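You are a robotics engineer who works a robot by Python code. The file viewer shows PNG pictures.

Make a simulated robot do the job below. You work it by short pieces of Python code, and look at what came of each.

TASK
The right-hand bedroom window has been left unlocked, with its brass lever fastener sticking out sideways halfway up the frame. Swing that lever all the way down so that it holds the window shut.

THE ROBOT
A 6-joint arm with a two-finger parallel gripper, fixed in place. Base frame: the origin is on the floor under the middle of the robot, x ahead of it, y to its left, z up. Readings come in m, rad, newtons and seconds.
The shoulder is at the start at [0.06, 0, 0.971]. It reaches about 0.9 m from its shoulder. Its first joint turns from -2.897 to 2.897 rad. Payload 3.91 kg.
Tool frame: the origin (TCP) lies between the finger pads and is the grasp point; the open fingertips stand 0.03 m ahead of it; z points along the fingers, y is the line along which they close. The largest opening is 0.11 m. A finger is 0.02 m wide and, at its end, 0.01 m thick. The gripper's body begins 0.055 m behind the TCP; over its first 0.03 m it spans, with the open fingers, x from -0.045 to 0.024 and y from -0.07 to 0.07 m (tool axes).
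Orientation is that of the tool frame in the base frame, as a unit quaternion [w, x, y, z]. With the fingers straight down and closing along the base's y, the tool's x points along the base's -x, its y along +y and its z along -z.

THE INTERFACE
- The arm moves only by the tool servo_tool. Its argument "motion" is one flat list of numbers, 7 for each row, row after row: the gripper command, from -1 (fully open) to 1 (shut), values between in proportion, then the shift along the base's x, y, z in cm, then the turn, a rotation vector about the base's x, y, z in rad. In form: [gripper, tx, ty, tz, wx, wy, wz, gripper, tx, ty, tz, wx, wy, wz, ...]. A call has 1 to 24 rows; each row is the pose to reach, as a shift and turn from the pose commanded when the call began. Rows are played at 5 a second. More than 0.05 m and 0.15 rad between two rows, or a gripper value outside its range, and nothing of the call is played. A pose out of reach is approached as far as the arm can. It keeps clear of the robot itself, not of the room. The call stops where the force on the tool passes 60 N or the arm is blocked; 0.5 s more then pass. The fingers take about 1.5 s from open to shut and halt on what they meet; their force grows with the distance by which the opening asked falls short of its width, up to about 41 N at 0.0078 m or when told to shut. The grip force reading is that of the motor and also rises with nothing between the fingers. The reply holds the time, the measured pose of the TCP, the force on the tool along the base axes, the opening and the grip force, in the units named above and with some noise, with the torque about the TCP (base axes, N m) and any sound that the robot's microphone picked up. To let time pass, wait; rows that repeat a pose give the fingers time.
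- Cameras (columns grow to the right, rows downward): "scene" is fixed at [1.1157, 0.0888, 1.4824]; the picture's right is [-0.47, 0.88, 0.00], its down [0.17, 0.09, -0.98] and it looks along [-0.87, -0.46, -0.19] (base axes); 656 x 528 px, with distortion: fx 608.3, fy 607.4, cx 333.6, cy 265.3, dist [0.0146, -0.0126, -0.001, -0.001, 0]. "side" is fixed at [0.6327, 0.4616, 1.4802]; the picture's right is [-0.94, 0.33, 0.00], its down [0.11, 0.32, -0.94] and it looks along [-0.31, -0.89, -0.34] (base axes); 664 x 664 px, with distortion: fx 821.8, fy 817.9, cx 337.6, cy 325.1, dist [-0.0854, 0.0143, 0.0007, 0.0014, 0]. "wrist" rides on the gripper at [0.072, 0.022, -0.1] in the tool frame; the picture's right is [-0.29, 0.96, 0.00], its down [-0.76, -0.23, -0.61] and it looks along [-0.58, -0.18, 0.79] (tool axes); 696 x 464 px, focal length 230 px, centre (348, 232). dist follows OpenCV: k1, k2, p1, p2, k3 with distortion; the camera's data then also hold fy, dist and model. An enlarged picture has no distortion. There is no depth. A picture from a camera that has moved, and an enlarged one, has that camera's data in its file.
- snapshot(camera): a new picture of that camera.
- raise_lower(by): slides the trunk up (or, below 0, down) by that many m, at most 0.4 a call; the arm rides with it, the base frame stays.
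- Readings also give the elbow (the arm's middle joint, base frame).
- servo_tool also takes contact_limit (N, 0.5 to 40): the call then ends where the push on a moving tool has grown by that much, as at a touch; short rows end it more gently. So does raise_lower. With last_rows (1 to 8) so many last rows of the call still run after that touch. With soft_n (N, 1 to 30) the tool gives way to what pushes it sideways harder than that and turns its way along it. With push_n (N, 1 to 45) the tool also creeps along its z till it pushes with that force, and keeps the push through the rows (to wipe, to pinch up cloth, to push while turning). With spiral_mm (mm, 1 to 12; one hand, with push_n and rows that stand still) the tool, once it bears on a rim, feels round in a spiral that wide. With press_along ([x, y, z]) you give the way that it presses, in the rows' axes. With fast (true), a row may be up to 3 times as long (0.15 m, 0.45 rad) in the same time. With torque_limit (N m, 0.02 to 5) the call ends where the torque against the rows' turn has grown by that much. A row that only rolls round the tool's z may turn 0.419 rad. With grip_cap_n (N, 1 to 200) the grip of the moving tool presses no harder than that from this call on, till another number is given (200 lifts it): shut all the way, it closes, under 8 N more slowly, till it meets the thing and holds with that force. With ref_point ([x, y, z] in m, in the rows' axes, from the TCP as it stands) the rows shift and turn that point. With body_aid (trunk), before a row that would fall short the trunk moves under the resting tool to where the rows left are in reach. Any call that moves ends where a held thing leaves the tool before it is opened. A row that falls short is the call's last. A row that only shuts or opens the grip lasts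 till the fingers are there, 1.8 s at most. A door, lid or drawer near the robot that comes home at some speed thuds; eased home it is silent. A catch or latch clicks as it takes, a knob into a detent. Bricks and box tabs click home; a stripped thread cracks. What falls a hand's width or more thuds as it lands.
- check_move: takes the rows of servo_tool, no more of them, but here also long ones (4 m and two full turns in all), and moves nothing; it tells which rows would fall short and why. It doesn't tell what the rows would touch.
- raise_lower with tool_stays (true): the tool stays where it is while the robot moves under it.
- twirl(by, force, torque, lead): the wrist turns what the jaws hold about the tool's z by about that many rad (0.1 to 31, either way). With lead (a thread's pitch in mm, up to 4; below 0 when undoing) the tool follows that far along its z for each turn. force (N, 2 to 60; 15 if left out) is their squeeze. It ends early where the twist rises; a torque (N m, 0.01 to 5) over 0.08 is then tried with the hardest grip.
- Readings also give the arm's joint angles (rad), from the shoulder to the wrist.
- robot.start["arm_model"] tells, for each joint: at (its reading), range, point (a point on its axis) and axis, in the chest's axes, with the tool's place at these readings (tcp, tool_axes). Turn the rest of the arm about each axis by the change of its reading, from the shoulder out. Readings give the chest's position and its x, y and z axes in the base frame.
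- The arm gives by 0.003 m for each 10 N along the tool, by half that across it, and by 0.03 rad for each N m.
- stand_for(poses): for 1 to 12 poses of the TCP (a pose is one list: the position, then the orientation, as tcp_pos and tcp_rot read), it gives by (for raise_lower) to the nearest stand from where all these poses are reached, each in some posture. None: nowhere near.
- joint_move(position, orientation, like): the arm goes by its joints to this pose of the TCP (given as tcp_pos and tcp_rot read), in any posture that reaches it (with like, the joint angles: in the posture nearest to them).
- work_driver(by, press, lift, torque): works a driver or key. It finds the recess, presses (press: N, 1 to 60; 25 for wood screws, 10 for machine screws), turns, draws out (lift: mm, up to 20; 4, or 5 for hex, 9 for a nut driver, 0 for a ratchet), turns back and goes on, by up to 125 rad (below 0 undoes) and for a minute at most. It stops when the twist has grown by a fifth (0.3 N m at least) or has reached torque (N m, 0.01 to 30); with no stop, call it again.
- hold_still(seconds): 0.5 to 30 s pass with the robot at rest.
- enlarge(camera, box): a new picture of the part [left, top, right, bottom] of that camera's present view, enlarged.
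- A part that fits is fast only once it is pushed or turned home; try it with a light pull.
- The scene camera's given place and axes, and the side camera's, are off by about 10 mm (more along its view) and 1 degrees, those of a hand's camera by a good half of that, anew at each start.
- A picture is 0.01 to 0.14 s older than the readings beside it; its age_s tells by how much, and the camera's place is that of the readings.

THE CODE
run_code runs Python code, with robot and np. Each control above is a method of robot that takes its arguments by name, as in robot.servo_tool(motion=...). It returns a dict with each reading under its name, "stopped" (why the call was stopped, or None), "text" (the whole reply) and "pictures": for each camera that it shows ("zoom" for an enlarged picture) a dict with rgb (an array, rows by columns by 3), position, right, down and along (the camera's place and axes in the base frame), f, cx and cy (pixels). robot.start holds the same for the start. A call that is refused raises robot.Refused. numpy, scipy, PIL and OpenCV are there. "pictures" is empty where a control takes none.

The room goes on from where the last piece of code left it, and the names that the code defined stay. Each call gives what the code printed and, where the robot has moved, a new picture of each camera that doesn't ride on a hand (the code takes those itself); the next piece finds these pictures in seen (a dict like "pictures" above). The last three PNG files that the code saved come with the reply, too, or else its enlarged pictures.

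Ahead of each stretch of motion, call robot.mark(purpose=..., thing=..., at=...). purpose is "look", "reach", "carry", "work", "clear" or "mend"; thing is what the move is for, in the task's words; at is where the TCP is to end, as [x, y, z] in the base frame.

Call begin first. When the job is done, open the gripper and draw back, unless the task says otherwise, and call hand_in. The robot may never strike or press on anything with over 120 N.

Request:
begin()

```text
The code runs in /workdir/runs/start0.
time: 0.0
tcp_pos: [0.3287, 0.0366, 1.2352]
tcp_rot: [0.001, 0.0, 1.0, 0.0]
wrist_force: [0.2, 0.2, -0.3]
wrist_torque: [0.02, 0.0, 0.01]
finger_gap: 0.1104
finger_force: 0.1
joint angles: [-0.133, -0.056, 0.0, 1.227, 0.0, 1.97, 0.133]
elbow: [0.0126, -0.0077, 1.3335]
trunk travel left (down, up): [-0.411, 0.179]
chest position: [0.0003, 0.0012, 0.9748]
chest axes: [[1.0, 0.0, 0.0], [0.0, 1.0, -0.0005], [0.0, 0.0005, 1.0]]
at 0 s; pictures: scene, side
```

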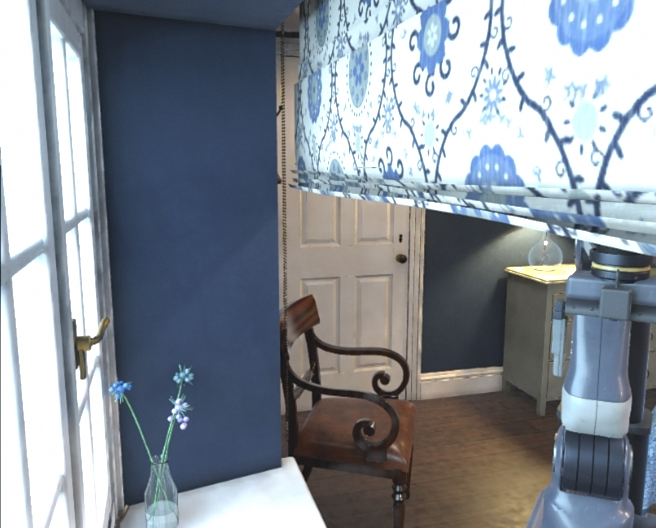

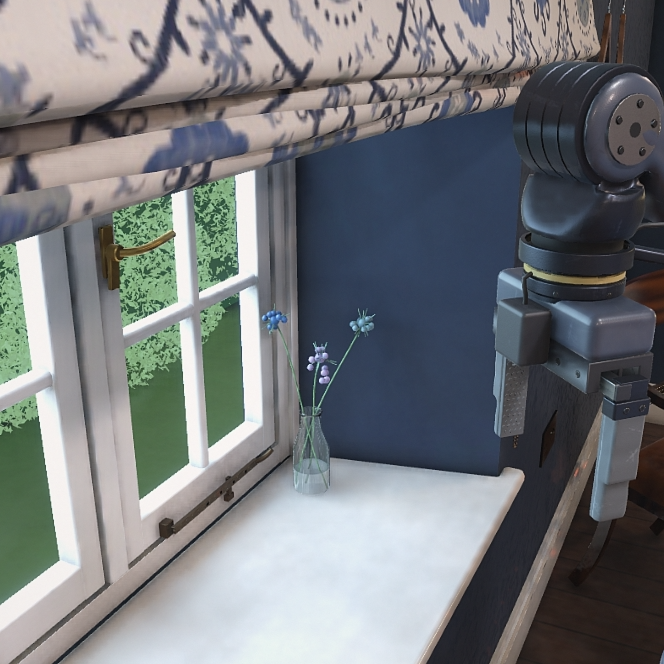

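```python
print(robot.start.keys())
print(robot.start['arm_model'])
for k,v in robot.start['pictures'].items():
    print(k,{a:b for a,b in v.items() if a!='rgb'})
z1=robot.enlarge(camera='side',box=[80,195,200,315])
z2=robot.enlarge(camera='scene',box=[40,295,140,395])
for z in (z1,z2):
    print({a:b for a,b in z['pictures']['zoom'].items() if a!='rgb'}, z['pictures']['zoom']['rgb'].shape)
```

```text
dict_keys(['stopped', 'text', 'time', 'tcp_pos', 'tcp_rot', 'wrist_force', 'wrist_torque', 'finger_gap', 'finger_force', 'joint angles', 'elbow', 'trunk travel left (down, up)', 'chest position', 'chest axes', 'pictures', 'arm_model'])
{'at': [-0.1323, -0.05585, 0.0, 1.22732, 0.0, 1.96995, 0.1323], 'range': [[-2.86234, 2.86234], [-1.46608, 2.05949], [0.0, 0.0], [0.03491, 2.6529], [-2.86234, 2.86234], [-2.00713, 2.00713], [-3.00197, 3.00197]], 'point': [[0.06, -0.0004, -0.1695], [0.06, -0.0005, -0.0038], [0.0539, -0.0013, 0.1052], [0.0101, -0.0073, 0.3579], [0.1199, 0.0073, 0.3721], [0.3286, 0.0351, 0.4609], [0.3286, 0.0351, 0.3909]], 'axis': [[0.0, 0.0005, -1.0], [-0.132, 0.9913, 0.0005], [0.0, 0.0, 0.0], [-0.132, 0.9913, 0.0005], [0.9133, 0.1214, 0.3888], [-0.132, 0.9913, 0.0005], [0.0001, 0.0005, -1.0]], 'slides': [False, False, False, False, False, False, False], 'tcp': [0.3286, 0.0352, 0.2559], 'tool_axes': [[-1.0, 0.0, -0.0001], [0.0, 1.0, 0.0005], [0.0001, 0.0005, -1.0]]}
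scene {'position': array([1.1157, 0.0888, 1.4824]), 'right': array([-0.4686,  0.8834,  0.    ]), 'down': array([ 0.1658,  0.0879, -0.9822]), 'along': array([-0.8677, -0.4602, -0.1877]), 'f': 608.3, 'cx': 333.6, 'cy': 265.3, 'fy': 607.4, 'dist': array([ 0.0146, -0.0126, -0.001 , -0.001 ,  0.    ]), 'model': 'radial', 'age_s': 0.101}
wrist {'position': array([0.2578, 0.0589, 1.3352]), 'right': array([ 0.2915,  0.9566, -0.0015]), 'down': array([ 0.7586, -0.2302,  0.6096]), 'along': array([ 0.5827, -0.1788, -0.7927]), 'f': 230.4, 'cx': 348.0, 'cy': 232.0, 'age_s': 0.082}
side {'position': array([0.6327, 0.4616, 1.4802]), 'right': array([-0.9435,  0.3314,  0.    ]), 'down': array([ 0.1113,  0.3167, -0.942 ]), 'along': array([-0.3122, -0.8887, -0.3357]), 'f': 821.8, 'cx': 337.6, 'cy': 325.1, 'fy': 817.9, 'dist': array([-0.0854,  0.0143,  0.0007,  0.0014,  0.    ]), 'model': 'radial', 'age_s': 0.091}
{'position': array([0.6327, 0.4616, 1.4802]), 'right': array([-0.9435,  0.3314,  0.    ]), 'down': array([ 0.1113,  0.3167, -0.942 ]), 'along': array([-0.3122, -0.8887, -0.3357]), 'f': 4444.7, 'cx': 1410.5, 'cy': 717.4, 'age_s': 0.091} (664, 664, 3)
{'position': array([1.1157, 0.0888, 1.4824]), 'right': array([-0.4686,  0.8834,  0.    ]), 'down': array([ 0.1658,  0.0879, -0.9822]), 'along': array([-0.8677, -0.4602, -0.1877]), 'f': 3209.5, 'cx': 1609.0, 'cy': -157.2, 'age_s': 0.101} (527, 656, 3)
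at 0 s; pictures: 002_zoom.png, 003_zoom.png
```

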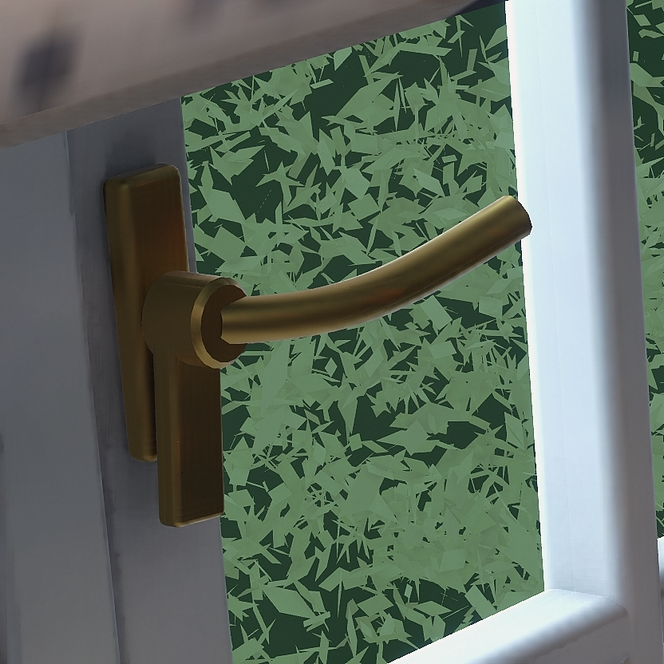

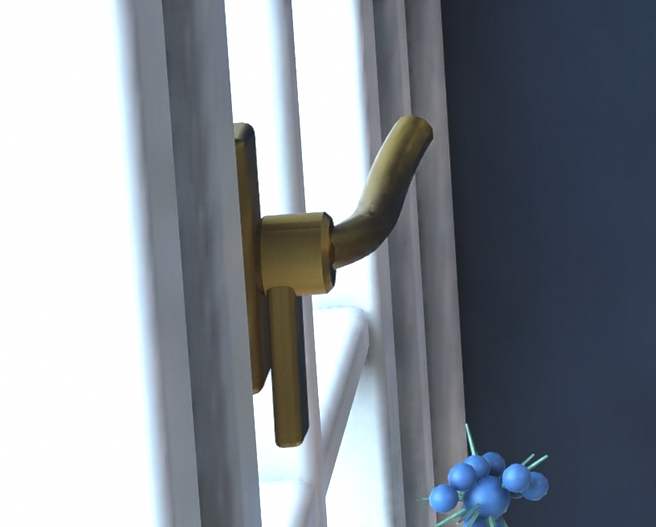

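```python
import cv2
from PIL import Image
from scipy.spatial.transform import Rotation as Rot
S=robot.start['pictures']
def ray(c,u,v):
    if 'dist' in c:
        K=np.array([[c['f'],0,c['cx']],[0,c.get('fy',c['f']),c['cy']],[0,0,1]])
        x,y=cv2.undistortPoints(np.array([[[u,v]]],float),K,np.array(c['dist']))[0,0]
    else:
        x=(u-c['cx'])/c['f'];y=(v-c['cy'])/c['f']
    d=np.array(c['along'])+x*np.array(c['right'])+y*np.array(c['down'])
    return np.array(c['position']),d/np.linalg.norm(d)
def tri(rs):
    A=np.zeros((3,3));b=np.zeros(3)
    for o,d in rs:
        M=np.eye(3)-np.outer(d,d);A+=M;b+=M@o
    p=np.linalg.solve(A,b)
    return p,[float(np.linalg.norm(np.cross(p-o,d))) for o,d in rs]
def proj(c,p):
    d=np.array(p)-c['position']
    x,y,z=d@c['right'],d@c['down'],d@c['along']
    if 'dist' in c:
        K=np.array([[c['f'],0,c['cx']],[0,c.get('fy',c['f']),c['cy']],[0,0,1]])
        return cv2.projectPoints(np.array([[x,y,z]]),np.zeros(3),np.zeros(3),K,np.array(c['dist']))[0][0,0]
    return np.array([c['cx']+c['f']*x/z,c['cy']+c['f']*y/z])
np.set_printoptions(precision=4,suppress=True)
a=z1['pictures']['zoom'];b=z2['pictures']['zoom']
for n,pa,pb in [('hubface',(226,322),(331,252)),('tip',(520,214),(417,124)),('tongue end',(190,522),(291,443)),('plate top',(148,172),(246,126))]:
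    print(n,tri([ray(a,*pa),ray(b,*pb)]))
for n,pa,pb in [('blue flower',(274,319),(120,389)),('teal flower',(362,322),(183,376)),('vase top',(310,410),(159,461)),('sill corner',(505,468),(283,459))]:
    print(n,tri([ray(S['side'],*pa),ray(S['scene'],*pb)]))
Image.fromarray(S['wrist']['rgb']).save('w0.png')
Image.fromarray(S['side']['rgb']).resize((1328,1328),Image.LANCZOS).save('s0.png')
Image.fromarray(S['scene']['rgb']).resize((1312,1056),Image.LANCZOS).save('c0.png')
```

```text
hubface (array([ 0.5589, -0.5867,  1.2179]), [0.0004464619727178081, 0.00044646197271776993])
tip (array([ 0.4817, -0.6399,  1.2262]), [0.0005845543999852971, 0.000584554399985616])
tongue end (array([ 0.5711, -0.593 ,  1.1681]), [0.0002895859262029167, 0.00028958592620330126])
plate top (array([ 0.5725, -0.5985,  1.2532]), [0.001331906561827612, 0.0013319065618276752])
blue flower (array([ 0.2946, -0.8325,  1.012 ]), [0.004134481836003104, 0.004134481836003072])
teal flower (array([ 0.1439, -0.8037,  0.9958]), [0.00664983532707794, 0.006649835327077864])
vase top (array([ 0.2474, -0.7856,  0.8482]), [0.007798322793474509, 0.0077983227934743755])
sill corner (array([-0.1114, -0.7121,  0.7009]), [0.009618935471309447, 0.009618935471309526])
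at 0 s; pictures: w0.png, s0.png, c0.png
```

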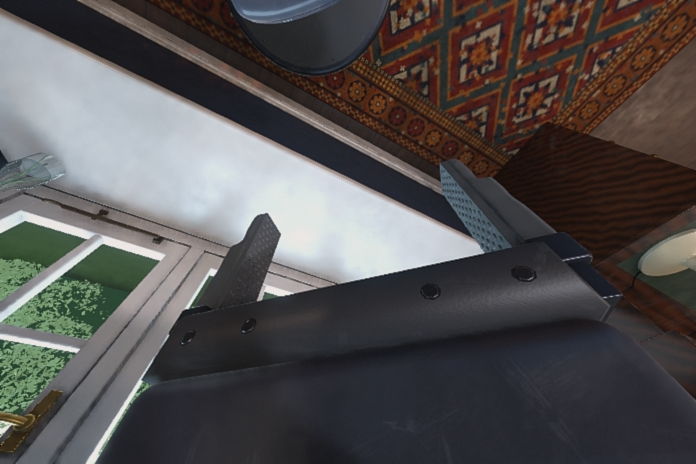

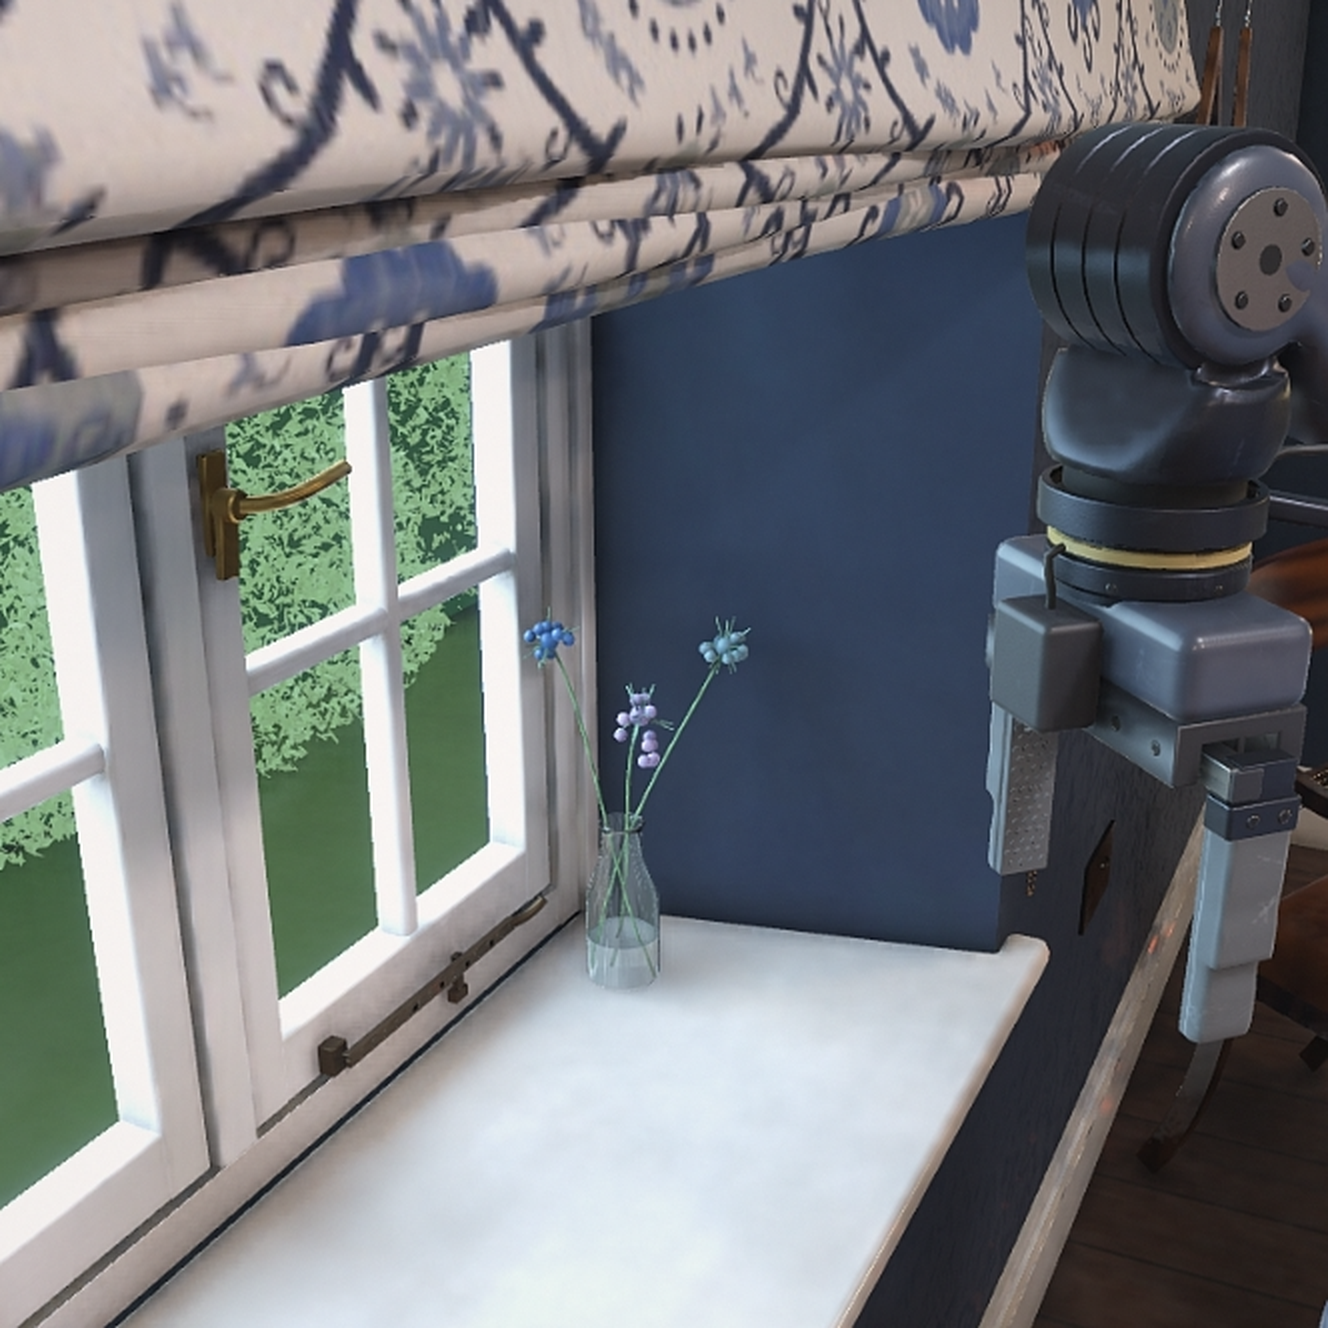

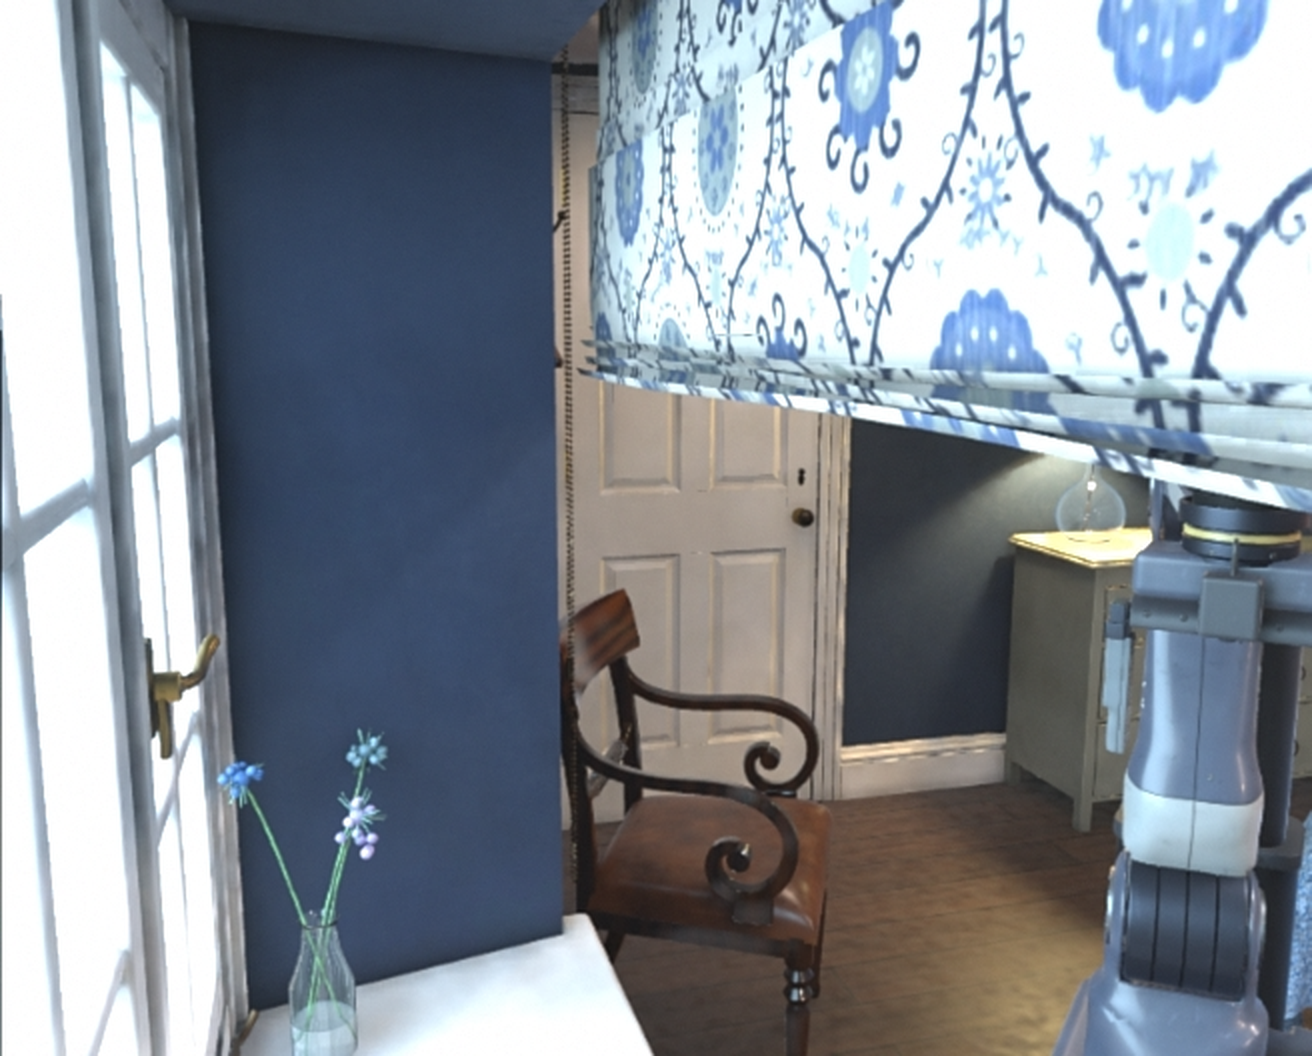

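```python
def plane(c,p,q):
    o,d1=ray(c,*p);_,d2=ray(c,*q)
    n=np.cross(d1,d2);return o,n/np.linalg.norm(n)
def hdir(c,p,q):
    o,n=plane(c,p,q);d=np.cross(n,[0,0,1]);d/=np.linalg.norm(d)
    if d[0]<0:d=-d
    return np.degrees(np.arctan2(d[1],d[0]))
h=lambda p:(p[0]/2-.25,p[1]/2-.25)
print('side sill back',hdir(S['side'],h((130,1323)),h((580,911))))
print('side sill front',hdir(S['side'],h((862,1323)),h((1048,960))))
print('side casement bottom',hdir(S['side'],h((5,1317)),h((215,1170))))
print('wrist sill front',hdir(S['wrist'],(0,10),(470,236)))
print('wrist sill back',hdir(S['wrist'],(70,192),(335,281)))
print('scene sill front',hdir(S['scene'],h((588,918)),h((652,1054))))
# blind lower edge
o1,n1=plane(S['side'],h((0,490)),h((1020,213)))
o2,n2=plane(S['scene'],h((600,385)),h((1310,512)))
d=np.cross(n1,n2);d/=np.linalg.norm(d);print(d)
for x in (0,0.2,0.4,0.6):
    p=np.linalg.solve(np.array([n1,n2,[1,0,0]]),[n1@o1,n2@o2,x]);print(p)
print(proj(S['wrist'],[0.5589,-0.5867,1.2179]),proj(S['wrist'],[0.5711,-0.593,1.1681]))
zw=robot.enlarge(camera='wrist',box=[0,370,120,464])
zs=robot.enlarge(camera='side',box=[470,330,664,530])
zc=robot.enlarge(camera='scene',box=[530,240,656,390])
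```

```text
side sill back 45.491466953676365
side sill front 45.39384244633529
side casement bottom 38.52846220282475
wrist sill front 45.92679075777974
wrist sill back 45.86566794301866
scene sill front 44.640233300157895
[-0.6799 -0.7332 -0.0158]
[ 0.     -0.5708  1.3905]
[ 0.2    -0.3551  1.3952]
[ 0.4    -0.1395  1.3999]
[0.6    0.0762 1.4045]
[ 30.1101 415.3784] [ 63.9744 384.6138]
at 0 s; pictures: 004_zoom.png, 005_zoom.png, 006_zoom.png
```

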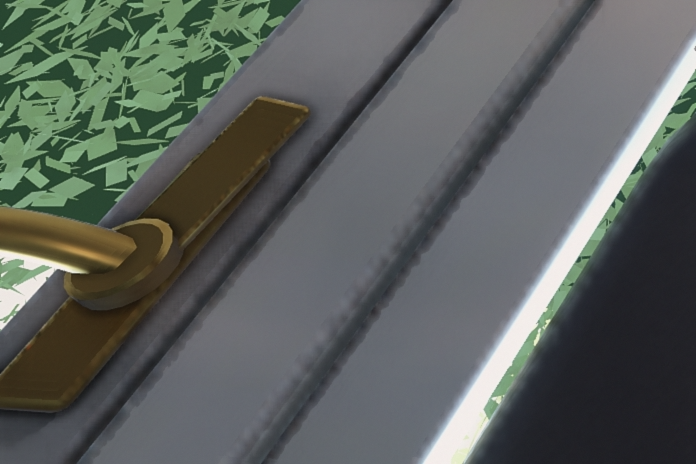

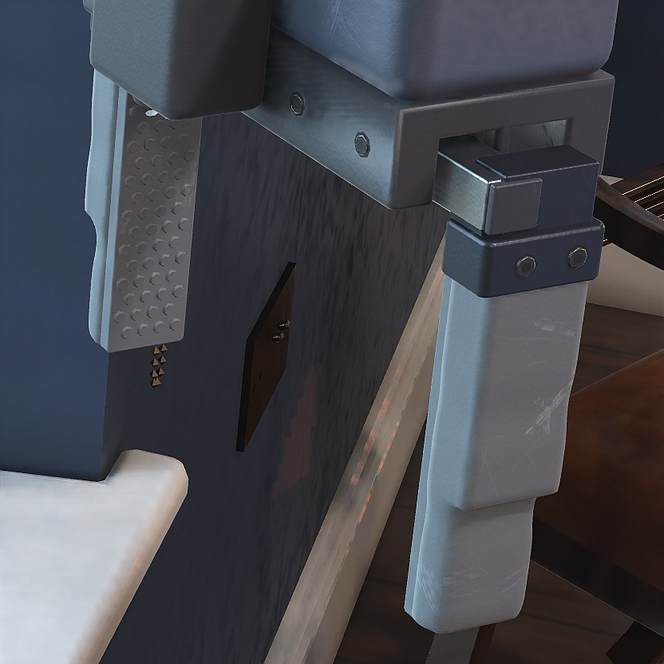

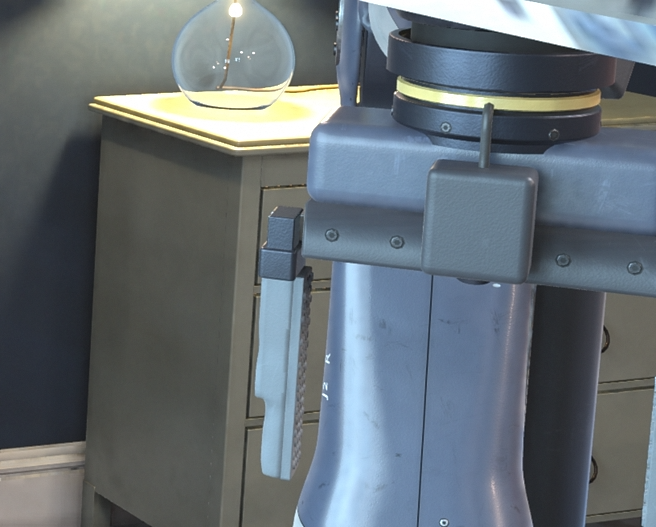

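```python
w=zw['pictures']['zoom']
th=np.radians(45.6)
U=np.array([np.cos(th),np.sin(th),0]);N=np.array([np.sin(th),-np.cos(th),0]);Z=np.array([0,0,1.]);RT=-U
W=np.array([RT,N,Z])
print(np.linalg.det(W))
for n,pa,pb,pw in [('hubface',(226,322),(331,252),(122,256)),('tongue end',(198,521),(303,437),(283,102))]:
    for rs in ([ray(a,*pa),ray(b,*pb)],[ray(a,*pa),ray(w,*pw)],[ray(b,*pb),ray(w,*pw)],[ray(a,*pa),ray(b,*pb),ray(w,*pw)]):
        p,e=tri(rs);print(n,p,W@p,np.array(e))
# lever centre line
la=[(226,322),(260,320),(300,314),(340,303),(380,288),(420,269),(460,246),(490,229),(520,214)]
lb=np.array([(331,250),(350,241),(368,228),(380,205),(388,180),(398,155),(408,137),(417,124)],float)
t=np.linspace(0,len(lb)-1,200);lbf=np.c_[np.interp(t,range(len(lb)),lb[:,0]),np.interp(t,range(len(lb)),lb[:,1])]
for pa in la:
    best=min((tri([ray(a,*pa),ray(b,*pb)]) for pb in lbf),key=lambda r:abs(r[1][0]))
    print(pa,W@best[0])
tcp=np.array(robot.start['tcp_pos'])
for c,nm in((zs['pictures']['zoom'],'side'),(zc['pictures']['zoom'],'scene'),(S['wrist'],'wrist')):
    for sy in(-1,1):
        for sx in (1,-1):
            print(nm,sy,sx,proj(c,tcp+[0.01*sx,0.055*sy,-0.03]))
zf1=robot.enlarge(camera='wrist',box=[170,200,320,320])
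zf2=robot.enlarge(camera='wrist',box=[420,145,570,265])
```

```text
1.0
hubface [ 0.5589 -0.5867  1.2179] [0.0281 0.8099 1.2179] [0.0004 0.0004]
hubface [ 0.5587 -0.5832  1.2228] [0.0258 0.8072 1.2228] [0.0043 0.0043]
hubface [ 0.5598 -0.5858  1.2228] [0.0268 0.8098 1.2228] [0.0038 0.0038]
hubface [ 0.5595 -0.5854  1.2212] [0.0268 0.8094 1.2212] [0.0033 0.0023 0.0054]
tongue end [ 0.5693 -0.5904  1.1693] [0.0235 0.8198 1.1693] [0.0006 0.0006]
tongue end [ 0.569  -0.5904  1.174 ] [0.0237 0.8196 1.174 ] [0.0051 0.0051]
tongue end [ 0.5694 -0.5908  1.1746] [0.0237 0.8201 1.1746] [0.0045 0.0045]
tongue end [ 0.5693 -0.5904  1.1727] [0.0235 0.8199 1.1727] [0.0039 0.0026 0.0064]
(226, 322) [0.0282 0.8098 1.2182]
(260, 320) [0.0414 0.811  1.2148]
(300, 314) [0.0505 0.8064 1.2146]
(340, 303) [0.0605 0.8023 1.2154]
(380, 288) [0.0738 0.8005 1.2163]
(420, 269) [0.0883 0.7994 1.2178]
(460, 246) [0.1022 0.7974 1.2209]
(490, 229) [0.112  0.7953 1.2232]
(520, 214) [0.1214 0.7929 1.2252]
side -1 1 [ 94.8505 308.6459]
side -1 -1 [171.2455 295.7298]
side 1 1 [383.0615 551.7927]
side 1 -1 [470.375  533.5203]
scene -1 1 [232.7243 457.7273]
scene -1 -1 [241.7306 440.7196]
scene 1 1 [570.7879 511.9798]
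scene 1 -1 [572.5048 492.5439]
wrist -1 1 [277.5258 231.8837]
wrist -1 -1 [263.3189 208.9314]
wrist 1 1 [435.8827 191.4494]
wrist 1 -1 [433.4783 161.5437]
at 0 s; pictures: 007_zoom.png, 008_zoom.png
```

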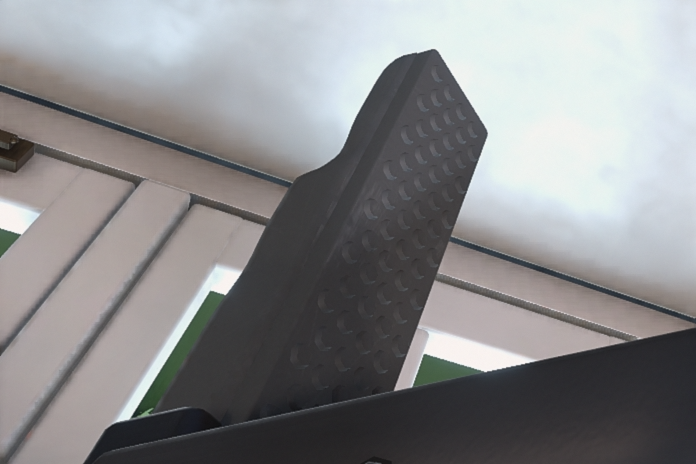

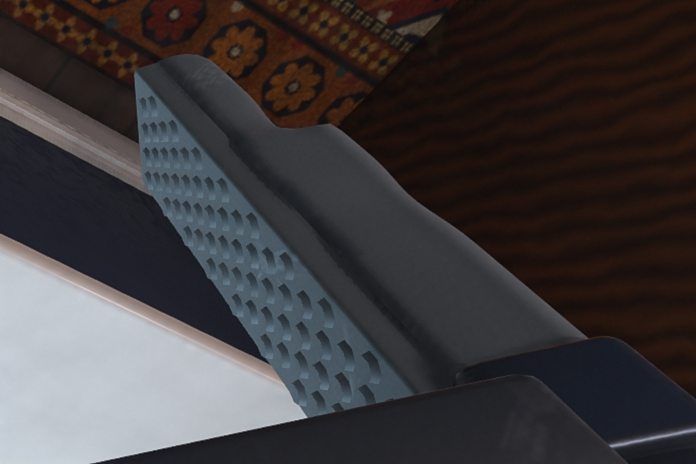

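```python
from scipy.optimize import least_squares
def q2R(q): return Rot.from_quat([q[1],q[2],q[3],q[0]]).as_matrix()
def R2q(R):
    x=Rot.from_matrix(R).as_quat();return [x[3],x[0],x[1],x[2]]
def corr(c,e):
    # e: 6 errors in camera axes
    Rc=np.array([c['right'],c['down'],c['along']]).T
    R2=Rc@Rot.from_rotvec(e[3:]).as_matrix()
    d={k:v for k,v in c.items()}
    d['position']=np.array(c['position'])+Rc@e[:3];d['right'],d['down'],d['along']=R2.T
    return d
R0=q2R(robot.start['tcp_rot'])
ft=lambda x,y:tcp+R0@np.array([x,y,0.03])
zsP=zs['pictures']['zoom'];zcP=zc['pictures']['zoom'];f1=zf1['pictures']['zoom'];f2=zf2['pictures']['zoom']
print(proj(f1,ft(.01,-.055)),proj(f1,ft(-.01,-.055)),proj(f2,ft(.01,.055)),proj(f2,ft(-.01,.055)))
# cam idx, picture, point, pixel
known=[(0,zsP,ft(-.009,-.0552),(107,351)),(0,zsP,ft(.009,-.0552),(183,338)),(0,zsP,ft(-.009,.0552),(405,609)),
       (1,zcP,ft(-.009,-.0552),(290,479)),
       (2,f1,ft(.009,-.0552),(435,49)),(2,f1,ft(-.009,-.0552),(488,133)),(2,f2,ft(.009,.0552),(135,71)),(2,f2,ft(-.009,.0552),(143,188))]
pts={'hub':[(0,a,(226,322)),(1,b,(331,252)),(2,w,(122,256))],
     'tong':[(0,a,(198,521)),(1,b,(303,437)),(2,w,(283,102))],
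     'tip':[(0,a,(520,214)),(1,b,(417,124))],
     'fl1':[(0,S['side'],(273.5,319)),(1,S['scene'],(120,389))],
     'fl2':[(0,S['side'],(362,323)),(1,S['scene'],(183,376))],
     'vase':[(0,S['side'],(310.5,411)),(1,S['scene'],(159.5,460))],
     'wallc':[(0,S['side'],(499.5,476)),(1,S['scene'],(281,467))]}
hl=[(0,S['side'],h((130,1323)),h((580,911))),(0,S['side'],h((862,1323)),h((1048,960))),(2,S['wrist'],(0,10),(470,236)),(2,S['wrist'],(70,192),(335,281))]
def solve(known,pts,hl):
    names=list(pts)
    x0=np.r_[np.zeros(18),th,np.concatenate([tri([ray(c,*p) for i,c,p in pts[n]])[0] for n in names])]
    sg=[0.0012,0.0015,0.003]
    def res(x):
        E=x[:18].reshape(3,6);r=[]
        for i in range(3):
            k=1 if i<2 else .55
            r+=list(E[i]/(k*np.array([.008,.008,.014,.012,.012,.012])))
        for i,c,P,p in known: r+=list((proj(corr(c,E[i]),P)-p)/c['f']/(sg[i]*1.5))
        for j,n in enumerate(names):
            for i,c,p in pts[n]: r+=list((proj(corr(c,E[i]),x[19+3*j:22+3*j])-p)/c['f']/sg[i])
        for i,c,p,q in hl:
            o,n=plane(corr(c,E[i]),p,q);r.append(n@[np.cos(x[18]),np.sin(x[18]),0]/0.004)
        return np.array(r)
    s=least_squares(res,x0)
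    cov=np.linalg.inv(s.jac.T@s.jac);sd=np.sqrt(np.diag(cov))
    print('cost',s.cost,'wall',np.degrees(s.x[18]),np.degrees(sd[18]));print(s.x[:18].reshape(3,6))
    out={n:s.x[19+3*j:22+3*j] for j,n in enumerate(names)}
    for j,n in enumerate(names):print(n,out[n],W@out[n],sd[19+3*j:22+3*j])
    return s.x[:18].reshape(3,6),s.x[18],out
E,thw,P=solve(known,pts,hl)
```

```text
[419.1441  34.7441] [473.9811 123.5639] [110.0404  64.3521] [119.4074 180.0128]
cost 8.73859568826065 wall 45.56303665434817 0.2930498571012429
[[ 0.0028 -0.0111  0.0065 -0.0024 -0.0063  0.005 ]
 [-0.0048  0.0069  0.0117  0.0151 -0.0127 -0.001 ]
 [-0.0025 -0.0019  0.0016 -0.0009 -0.004   0.0037]]
hub [ 0.5596 -0.6019  1.2232] [0.0385 0.821  1.2232] [0.0034 0.0073 0.0032]
tong [ 0.5693 -0.6067  1.1747] [0.0352 0.8312 1.1747] [0.0035 0.0075 0.0035]
tip [ 0.4811 -0.6589  1.2313] [0.1342 0.8047 1.2313] [0.0036 0.0089 0.0035]
fl1 [ 0.2949 -0.8544  1.0177] [0.4041 0.8085 1.0177] [0.006  0.0141 0.0066]
fl2 [ 0.1395 -0.8315  0.9987] [0.4965 0.6814 0.9987] [0.0079 0.0147 0.007 ]
vase [ 0.2455 -0.8073  0.8536] [0.405  0.7402 0.8536] [0.007  0.014  0.0087]
wallc [-0.1082 -0.742   0.6867] [0.6059 0.4419 0.6867] [0.0144 0.0169 0.0132]
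at 0 s; pictures: none, as the robot has not moved
```

```python
M=robot.start['arm_model'];q0=np.array(M['at']);PT=np.array(M['point']);AX=np.array(M['axis'])
chest=np.array(robot.start['chest position'])
def fk(q,ch=None):
    ch=chest if ch is None else ch
    R=np.eye(3);t=np.zeros(3);ps=[]
    for i in range(7):
        ps.append(R@PT[i]+t+ch)
        if np.linalg.norm(AX[i])>0:
            Ri=Rot.from_rotvec(AX[i]/np.linalg.norm(AX[i])*(q[i]-q0[i])).as_matrix()
            t=R@(PT[i]-Ri@PT[i])+t;R=R@Ri
    return R@np.array(M['tcp'])+t+ch,R@np.array(M['tool_axes']).T,ps
idx=[0,1,3,4,5,6]
def ik(p,R,qs,ch=None):
    def f(x):
        q=np.zeros(7);q[idx]=x;pp,RR,_=fk(q,ch)
        return np.r_[pp-p,.3*Rot.from_matrix(RR@R.T).as_rotvec(),1e-4*(x-qs[idx])]
    s=least_squares(f,qs[idx]);q=np.zeros(7);q[idx]=s.x;return q,s.cost
hub=P['hub']
def grasp_pose(hub,phi,r=0.065,off=0.011,tilt=np.radians(16),back=0.017):
    e=np.cos(phi)*RT+np.sin(phi)*Z
    z=np.cos(tilt)*N+np.sin(tilt)*e;x=np.cos(tilt)*e-np.sin(tilt)*N;y=np.cross(z,x)
    return hub+r*e-off*N-back*z,np.array([x,y,z]).T
qs=np.array([.8,.6,0,.5,1.5,.3,0])
for s in (1,-1):
    q,c=ik(*grasp_pose(hub,np.radians(5)),qs*np.array([1,1,1,1,s,1,1]));print(q,c)
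print()
q=ik(*grasp_pose(hub,np.radians(5)),np.array([.8,.6,0,.5,-1.5,.3,0]))[0]
for d in range(5,-101,-15):
    q,c=ik(*grasp_pose(hub,np.radians(d)),q);print(d,q,round(c,8),W@fk(q)[2][3])
pp,Rp=grasp_pose(hub,np.radians(5),back=0.085)
qp,c=ik(pp,Rp,np.array([.8,.6,0,.5,-1.5,.3,0]));print('pre',qp,c,pp)
```

```text
[ 0.9272  0.7455  0.      0.8404  1.267  -0.1321  3.3605] 5.843876305184718e-08
[ 0.9269  0.7455  0.      0.8403 -1.8738  0.1323  0.2182] 1.8429874164732914e-09

5 [ 0.9269  0.7455  0.      0.8403 -1.8738  0.1323  0.2182] 0.0 [-0.0086  0.2649  1.2587]
-10 [ 0.9269  0.7458  0.      0.8427 -1.3322  0.1268 -0.067 ] 0.0 [-0.0086  0.265   1.2587]
-25 [ 0.9264  0.746   0.      0.8451 -0.8158  0.1405 -0.3269] 0.0 [-0.0087  0.265   1.2586]
-40 [ 0.9256  0.746   0.      0.8475 -0.3966  0.1681 -0.4892] 0.0 [-0.0089  0.2651  1.2586]
-55 [ 0.9243  0.7459  0.      0.8497 -0.0666  0.2029 -0.5616] 0.0 [-0.0092  0.2651  1.2586]
-70 [ 0.9228  0.7457  0.      0.8515  0.2041  0.2403 -0.5737] 0.0 [-0.0095  0.2651  1.2587]
-85 [ 0.9211  0.7453  0.      0.8528  0.4379  0.2774 -0.5476] 0.0 [-0.0099  0.265   1.2588]
-100 [ 0.9194  0.7448  0.      0.8535  0.6484  0.3123 -0.497 ] 0.0 [-0.0103  0.2649  1.2589]
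pre [ 0.9096  0.5484  0.      1.1581 -2.4059  0.2149  0.7589] 9.257137203411952e-09 [ 0.4644 -0.5666  1.2268]
at 0 s; pictures: none, as the robot has not moved
```

```python
cs=corr(S['side'],E[0]);cc=corr(S['scene'],E[1])
o1,n1=plane(cs,h((0,490)),h((1020,213)));o2,n2=plane(cc,h((600,385)),h((1310,512)))
for x in (0.2,0.4,0.6):
    print('blind',W@np.linalg.solve(np.array([n1,n2,[1,0,0]]),[n1@o1,n2@o2,x]))
TILT=np.radians(25)
q=np.array([.9,.7,0,.8,-1.6,.3,0])
for d in range(5,-101,-15):
    q,c=ik(*grasp_pose(hub,np.radians(d),tilt=TILT),q);print(d,q)
pp,Rp=grasp_pose(hub,np.radians(5),tilt=TILT,back=0.08)
qp,c=ik(pp,Rp,np.array([.8,.6,0,.5,-1.5,.3,0]));print('pre',qp,pp)
def clr(p):
    n,z=N@p,p[2]
    return np.hypot(max(0.33-n,0,n-0.45),max(1.385-z,0))
w0=fk(q0)[2][5];w1=fk(qp)[2][5]
c1=w0+np.array([-0.02,-0.05,-0.17]);c2=w1-0.24*N-0.02*Z
def armq(wc,qs):
    def f(x):
        q=qs.copy();q[[0,1,3]]=x;return fk(q)[2][5]-wc
    q=qs.copy();q[[0,1,3]]=least_squares(f,qs[[0,1,3]]).x;return q
path=[];q=q0.copy()
ss=np.linspace(0,1,121)
for s in ss:
    wc=(1-s)**3*w0+3*s*(1-s)**2*c1+3*s*s*(1-s)*c2+s**3*w1
    q=armq(wc,q);k=1-(1-s)**1.3
    q[4:]=q0[4:]+k*(qp[4:]-q0[4:]);path.append(q.copy())
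path=np.array(path)
F=[fk(q) for q in path]
L=np.r_[0,np.cumsum([max(np.linalg.norm(F[i+1][0]-F[i][0])/.05,Rot.from_matrix(F[i+1][1]@F[i][1].T).magnitude()/.15) for i in range(120)])]
print('rows needed',L[-1])
wt=np.ones(24);wt[:3]=[.3,.6,.85];wt[-4:]=[.85,.65,.45,.2];tt=np.cumsum(wt)/wt.sum()*L[-1]
poses=[]
for t_ in tt:
    q=np.array([np.interp(t_,L,path[:,j]) for j in range(7)]);p,R,ps=fk(q);poses.append((p,R))
    fa=min(clr(ps[4]+k*(ps[5]-ps[4])) for k in np.linspace(-.4,1,15))
    hb=min(clr(p+R@np.array([x,y,z])) for x in(-.045,.09) for y in(-.085,.085) for z in(-.14,-.05,.03))
    print(W@p,q,'elbow %.3f forearm %.3f hand %.3f'%(clr(ps[3]),fa,hb))
def rows(poses,g,p0,R0):
    m=[]
    for (p,R),gg in zip(poses,np.broadcast_to(g,len(poses))):
        m+=[float(gg)]+list((p-p0)*100)+list(Rot.from_matrix(R@R0.T).as_rotvec())
    return [float(v) for v in m]
m1=rows(poses,np.linspace(-.95,.1,24),tcp,R0)
print(robot.check_move(motion=m1)['text'])
```

```text
blind [0.12   0.3974 1.4003]
blind [-0.1642  0.399   1.4031]
blind [-0.4484  0.4007  1.4059]
5 [ 0.8671  0.7729  0.      0.8026 -1.6947  0.3452  0.0389]
-10 [ 0.8678  0.7709  0.      0.7836 -1.31    0.3491 -0.0929]
-25 [ 0.8718  0.7701  0.      0.7636 -0.9438  0.3712 -0.2056]
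-40 [ 0.8789  0.7706  0.      0.744  -0.6144  0.4068 -0.2799]
-55 [ 0.8886  0.7722  0.      0.7261 -0.3236  0.4496 -0.3133]
-70 [ 0.9003  0.7749  0.      0.7113 -0.064   0.4936 -0.3128]
-85 [ 0.913   0.7783  0.      0.7007  0.1739  0.5343 -0.2877]
-100 [ 0.9261  0.7822  0.      0.6952  0.398   0.5689 -0.2466]
pre [ 0.8256  0.5968  0.      1.095  -1.9492  0.4149  0.3154] [ 0.4782 -0.5657  1.2259]
rows needed 14.886607841101341
[-0.2522  0.2151  1.2253] [-0.1264 -0.0627  0.      1.2501 -0.0274  1.9481  0.1349] elbow 0.324 forearm 0.120 hand 0.032
[-0.2436  0.2263  1.2151] [-0.1136 -0.0759  0.      1.2943 -0.0821  1.9044  0.14  ] elbow 0.328 forearm 0.118 hand 0.033
[-0.2301  0.2427  1.202 ] [-0.0925 -0.0934  0.      1.354  -0.1596  1.8427  0.1473] elbow 0.333 forearm 0.116 hand 0.036
[-0.2123  0.2624  1.189 ] [-0.0631 -0.1121  0.      1.4203 -0.2508  1.7699  0.1559] elbow 0.339 forearm 0.112 hand 0.039
[-0.1925  0.2822  1.1784] [-0.0283 -0.1288  0.      1.4825 -0.3425  1.6967  0.1645] elbow 0.345 forearm 0.109 hand 0.043
[-0.1709  0.3018  1.1704] [ 0.0125 -0.1431  0.      1.5409 -0.4352  1.6228  0.1732] elbow 0.351 forearm 0.107 hand 0.047
[-0.1475  0.3211  1.1648] [ 0.0597 -0.1544  0.      1.5955 -0.5293  1.5477  0.182 ] elbow 0.357 forearm 0.108 hand 0.051
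[-0.1225  0.34    1.1615] [ 0.1142 -0.1619  0.      1.6458 -0.6256  1.4709  0.1911] elbow 0.362 forearm 0.109 hand 0.054
[-0.096   0.3583  1.1604] [ 0.1764 -0.1646  0.      1.6916 -0.725   1.3916  0.2004] elbow 0.366 forearm 0.112 hand 0.057
[-0.0683  0.3763  1.1613] [ 0.2469 -0.1605  0.      1.7316 -0.8284  1.309   0.2101] elbow 0.368 forearm 0.116 hand 0.059
[-0.0399  0.3945  1.1638] [ 0.3257 -0.1476  0.      1.7643 -0.9373  1.2222  0.2203] elbow 0.367 forearm 0.121 hand 0.062
[-0.0114  0.4139  1.1676] [ 0.4117 -0.1228  0.      1.7869 -1.0528  1.1301  0.2312] elbow 0.361 forearm 0.127 hand 0.066
[0.0159 0.4359 1.1719] [ 0.5018 -0.0828  0.      1.7951 -1.1752  1.0324  0.2427] elbow 0.349 forearm 0.134 hand 0.070
[0.0397 0.462  1.1761] [ 0.5884 -0.0267  0.      1.784  -1.3005  0.9325  0.2545] elbow 0.330 forearm 0.142 hand 0.075
[0.0582 0.4921 1.1797] [ 0.663   0.0419  0.      1.7516 -1.4214  0.8359  0.2658] elbow 0.306 forearm 0.145 hand 0.080
[0.0709 0.5252 1.183 ] [ 0.7211  0.1169  0.      1.6998 -1.5323  0.7475  0.2762] elbow 0.279 forearm 0.145 hand 0.085
[0.0783 0.5598 1.1865] [ 0.7633  0.1938  0.      1.6323 -1.6308  0.6689  0.2855] elbow 0.252 forearm 0.142 hand 0.096
[0.0816 0.595  1.1908] [ 0.7924  0.2708  0.      1.5519 -1.7173  0.5999  0.2936] elbow 0.226 forearm 0.138 hand 0.095
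[0.0816 0.6302 1.1963] [ 0.8111  0.3474  0.      1.4603 -1.7925  0.54    0.3007] elbow 0.201 forearm 0.135 hand 0.093
[0.0791 0.665  1.2035] [ 0.8219  0.4242  0.      1.358  -1.8565  0.4889  0.3067] elbow 0.179 forearm 0.133 hand 0.101
[0.0756 0.6941 1.2111] [ 0.8261  0.4904  0.      1.262  -1.902   0.4526  0.3109] elbow 0.163 forearm 0.133 hand 0.115
[0.0725 0.7159 1.2179] [ 0.8268  0.5424  0.      1.1823 -1.9301  0.4301  0.3136] elbow 0.153 forearm 0.135 hand 0.128
[0.0703 0.7309 1.2233] [ 0.8262  0.5796  0.      1.123  -1.945   0.4182  0.315 ] elbow 0.147 forearm 0.137 hand 0.138
[0.0696 0.7375 1.2259] [ 0.8256  0.5968  0.      1.095  -1.9492  0.4149  0.3154] elbow 0.144 forearm 0.139 hand 0.142
every row is in reach
at 0 s; pictures: scene, side
```

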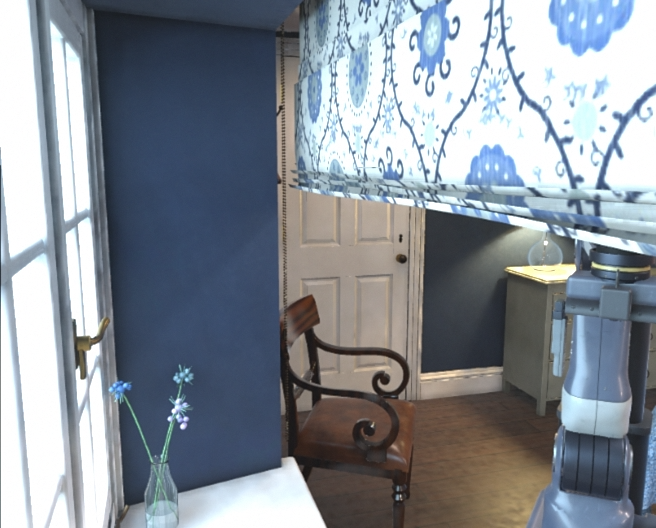

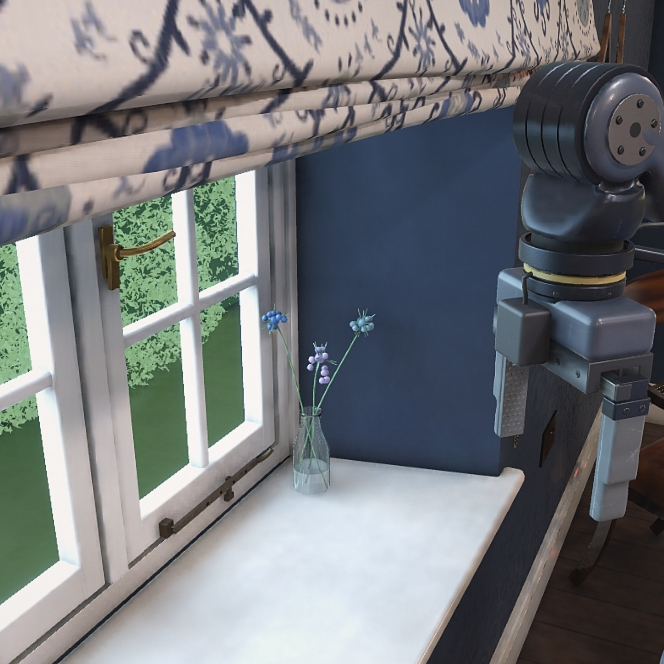

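```python
robot.mark(purpose='reach',thing='brass lever fastener',at=[float(v) for v in pp])
r1=robot.servo_tool(motion=m1)
print(r1['text'])
w1p=robot.snapshot(camera='wrist')['pictures']['wrist']
Image.fromarray(w1p['rgb']).resize((1392,928),Image.LANCZOS).save('w1.png')
for n in ('hub','tong','tip'):print(n,proj(corr(w1p,E[2]),P[n]))
```

```text
time: 6.1
tcp_pos: [0.4782, -0.5648, 1.224]
tcp_rot: [-0.099, 0.149, -0.678, 0.713]
wrist_force: [-0.5, 0.6, 0.1]
wrist_torque: [0.02, -0.01, 0.01]
finger_gap: 0.0489
finger_force: 0.0
joint angles: [0.822, 0.599, 0.0, 1.11, -1.976, 0.429, 0.347]
elbow: [0.1839, -0.1327, 1.2881]
joints allow a turn about the tool's z of: [2.618, -3.316]
trunk travel left (down, up): [-0.411, 0.179]
chest position: [-0.0001, 0.0005, 0.9748]
chest axes: [[1.0, 0.0, -0.0005], [0.0, 1.0, 0.0005], [0.0005, -0.0005, 1.0]]
hub [372.048  242.8212]
tong [425.139  235.5648]
tip [340.4726 130.6315]
at 6 s; pictures: scene, side, w1.png
```

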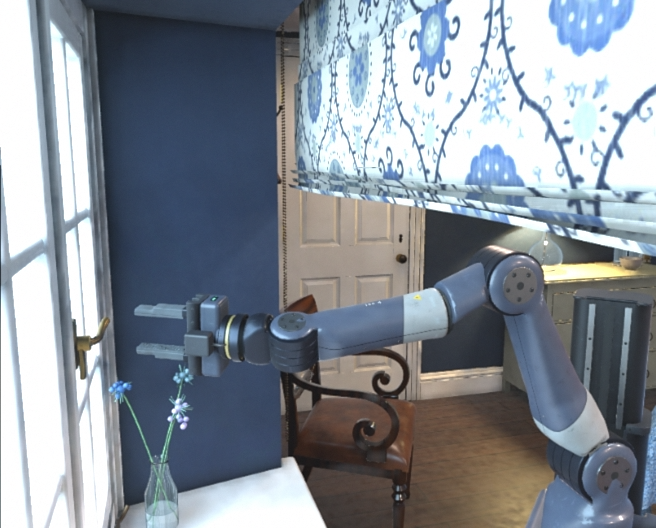

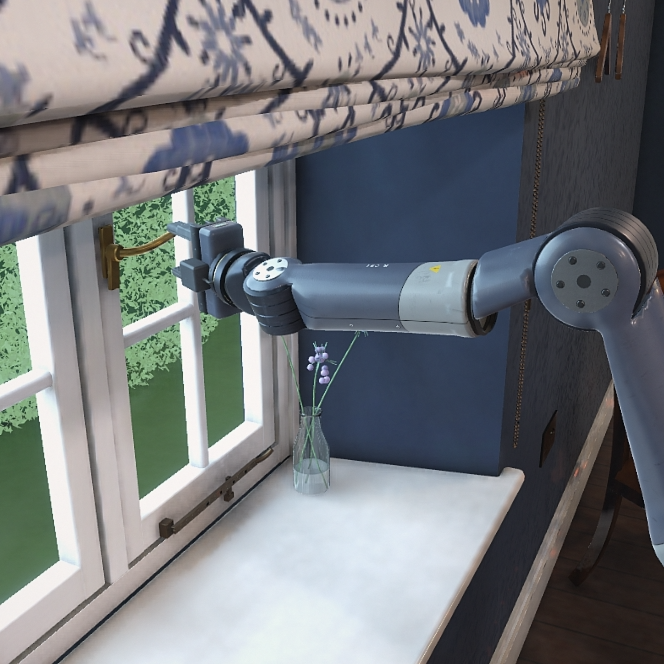

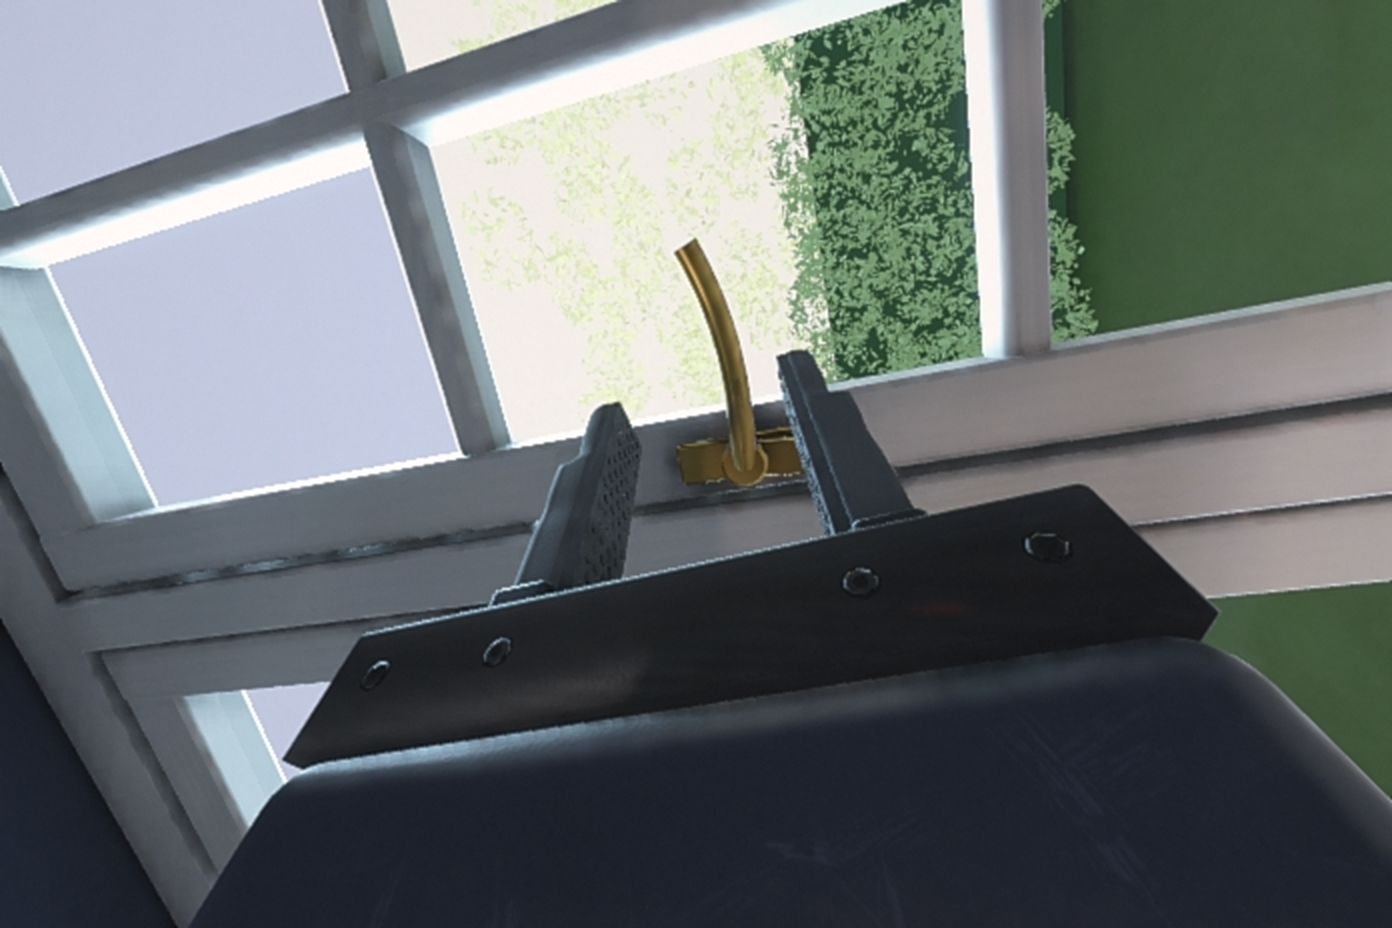

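```python
w2=robot.enlarge(camera='wrist',box=[255,110,465,250])['pictures']['zoom']
b2=robot.enlarge(camera='scene',box=[62,285,192,390])['pictures']['zoom']
a2=robot.enlarge(camera='side',box=[90,195,210,315])['pictures']['zoom']
t1=np.array(r1['tcp_pos']);R1=q2R(r1['tcp_rot']);g=r1['finger_gap']/2
ft1=lambda x,y:t1+R1@np.array([x,y,0.03])
for i,c in ((2,w2),(1,b2),(0,a2)):
    print(i,[proj(corr(c,E[i]),ft1(x,y)).round() for y in(-g,g) for x in (.009,-.009)],[proj(corr(c,E[i]),P[n]).round() for n in('hub','tip')])
```

```text
2 [array([197., 301.]), array([230., 375.]), array([451., 230.]), array([469., 313.])] [array([388., 440.]), array([283.,  68.])]
1 [array([376., 136.]), array([347., 156.]), array([386., 292.]), array([358., 314.])] [array([147., 290.]), array([228., 171.])]
0 [array([497., 191.]), array([430., 209.]), array([522., 385.]), array([456., 404.])] [array([168., 324.]), array([465., 211.])]
at 6 s; pictures: 014_zoom.png, 015_zoom.png, 016_zoom.png
```

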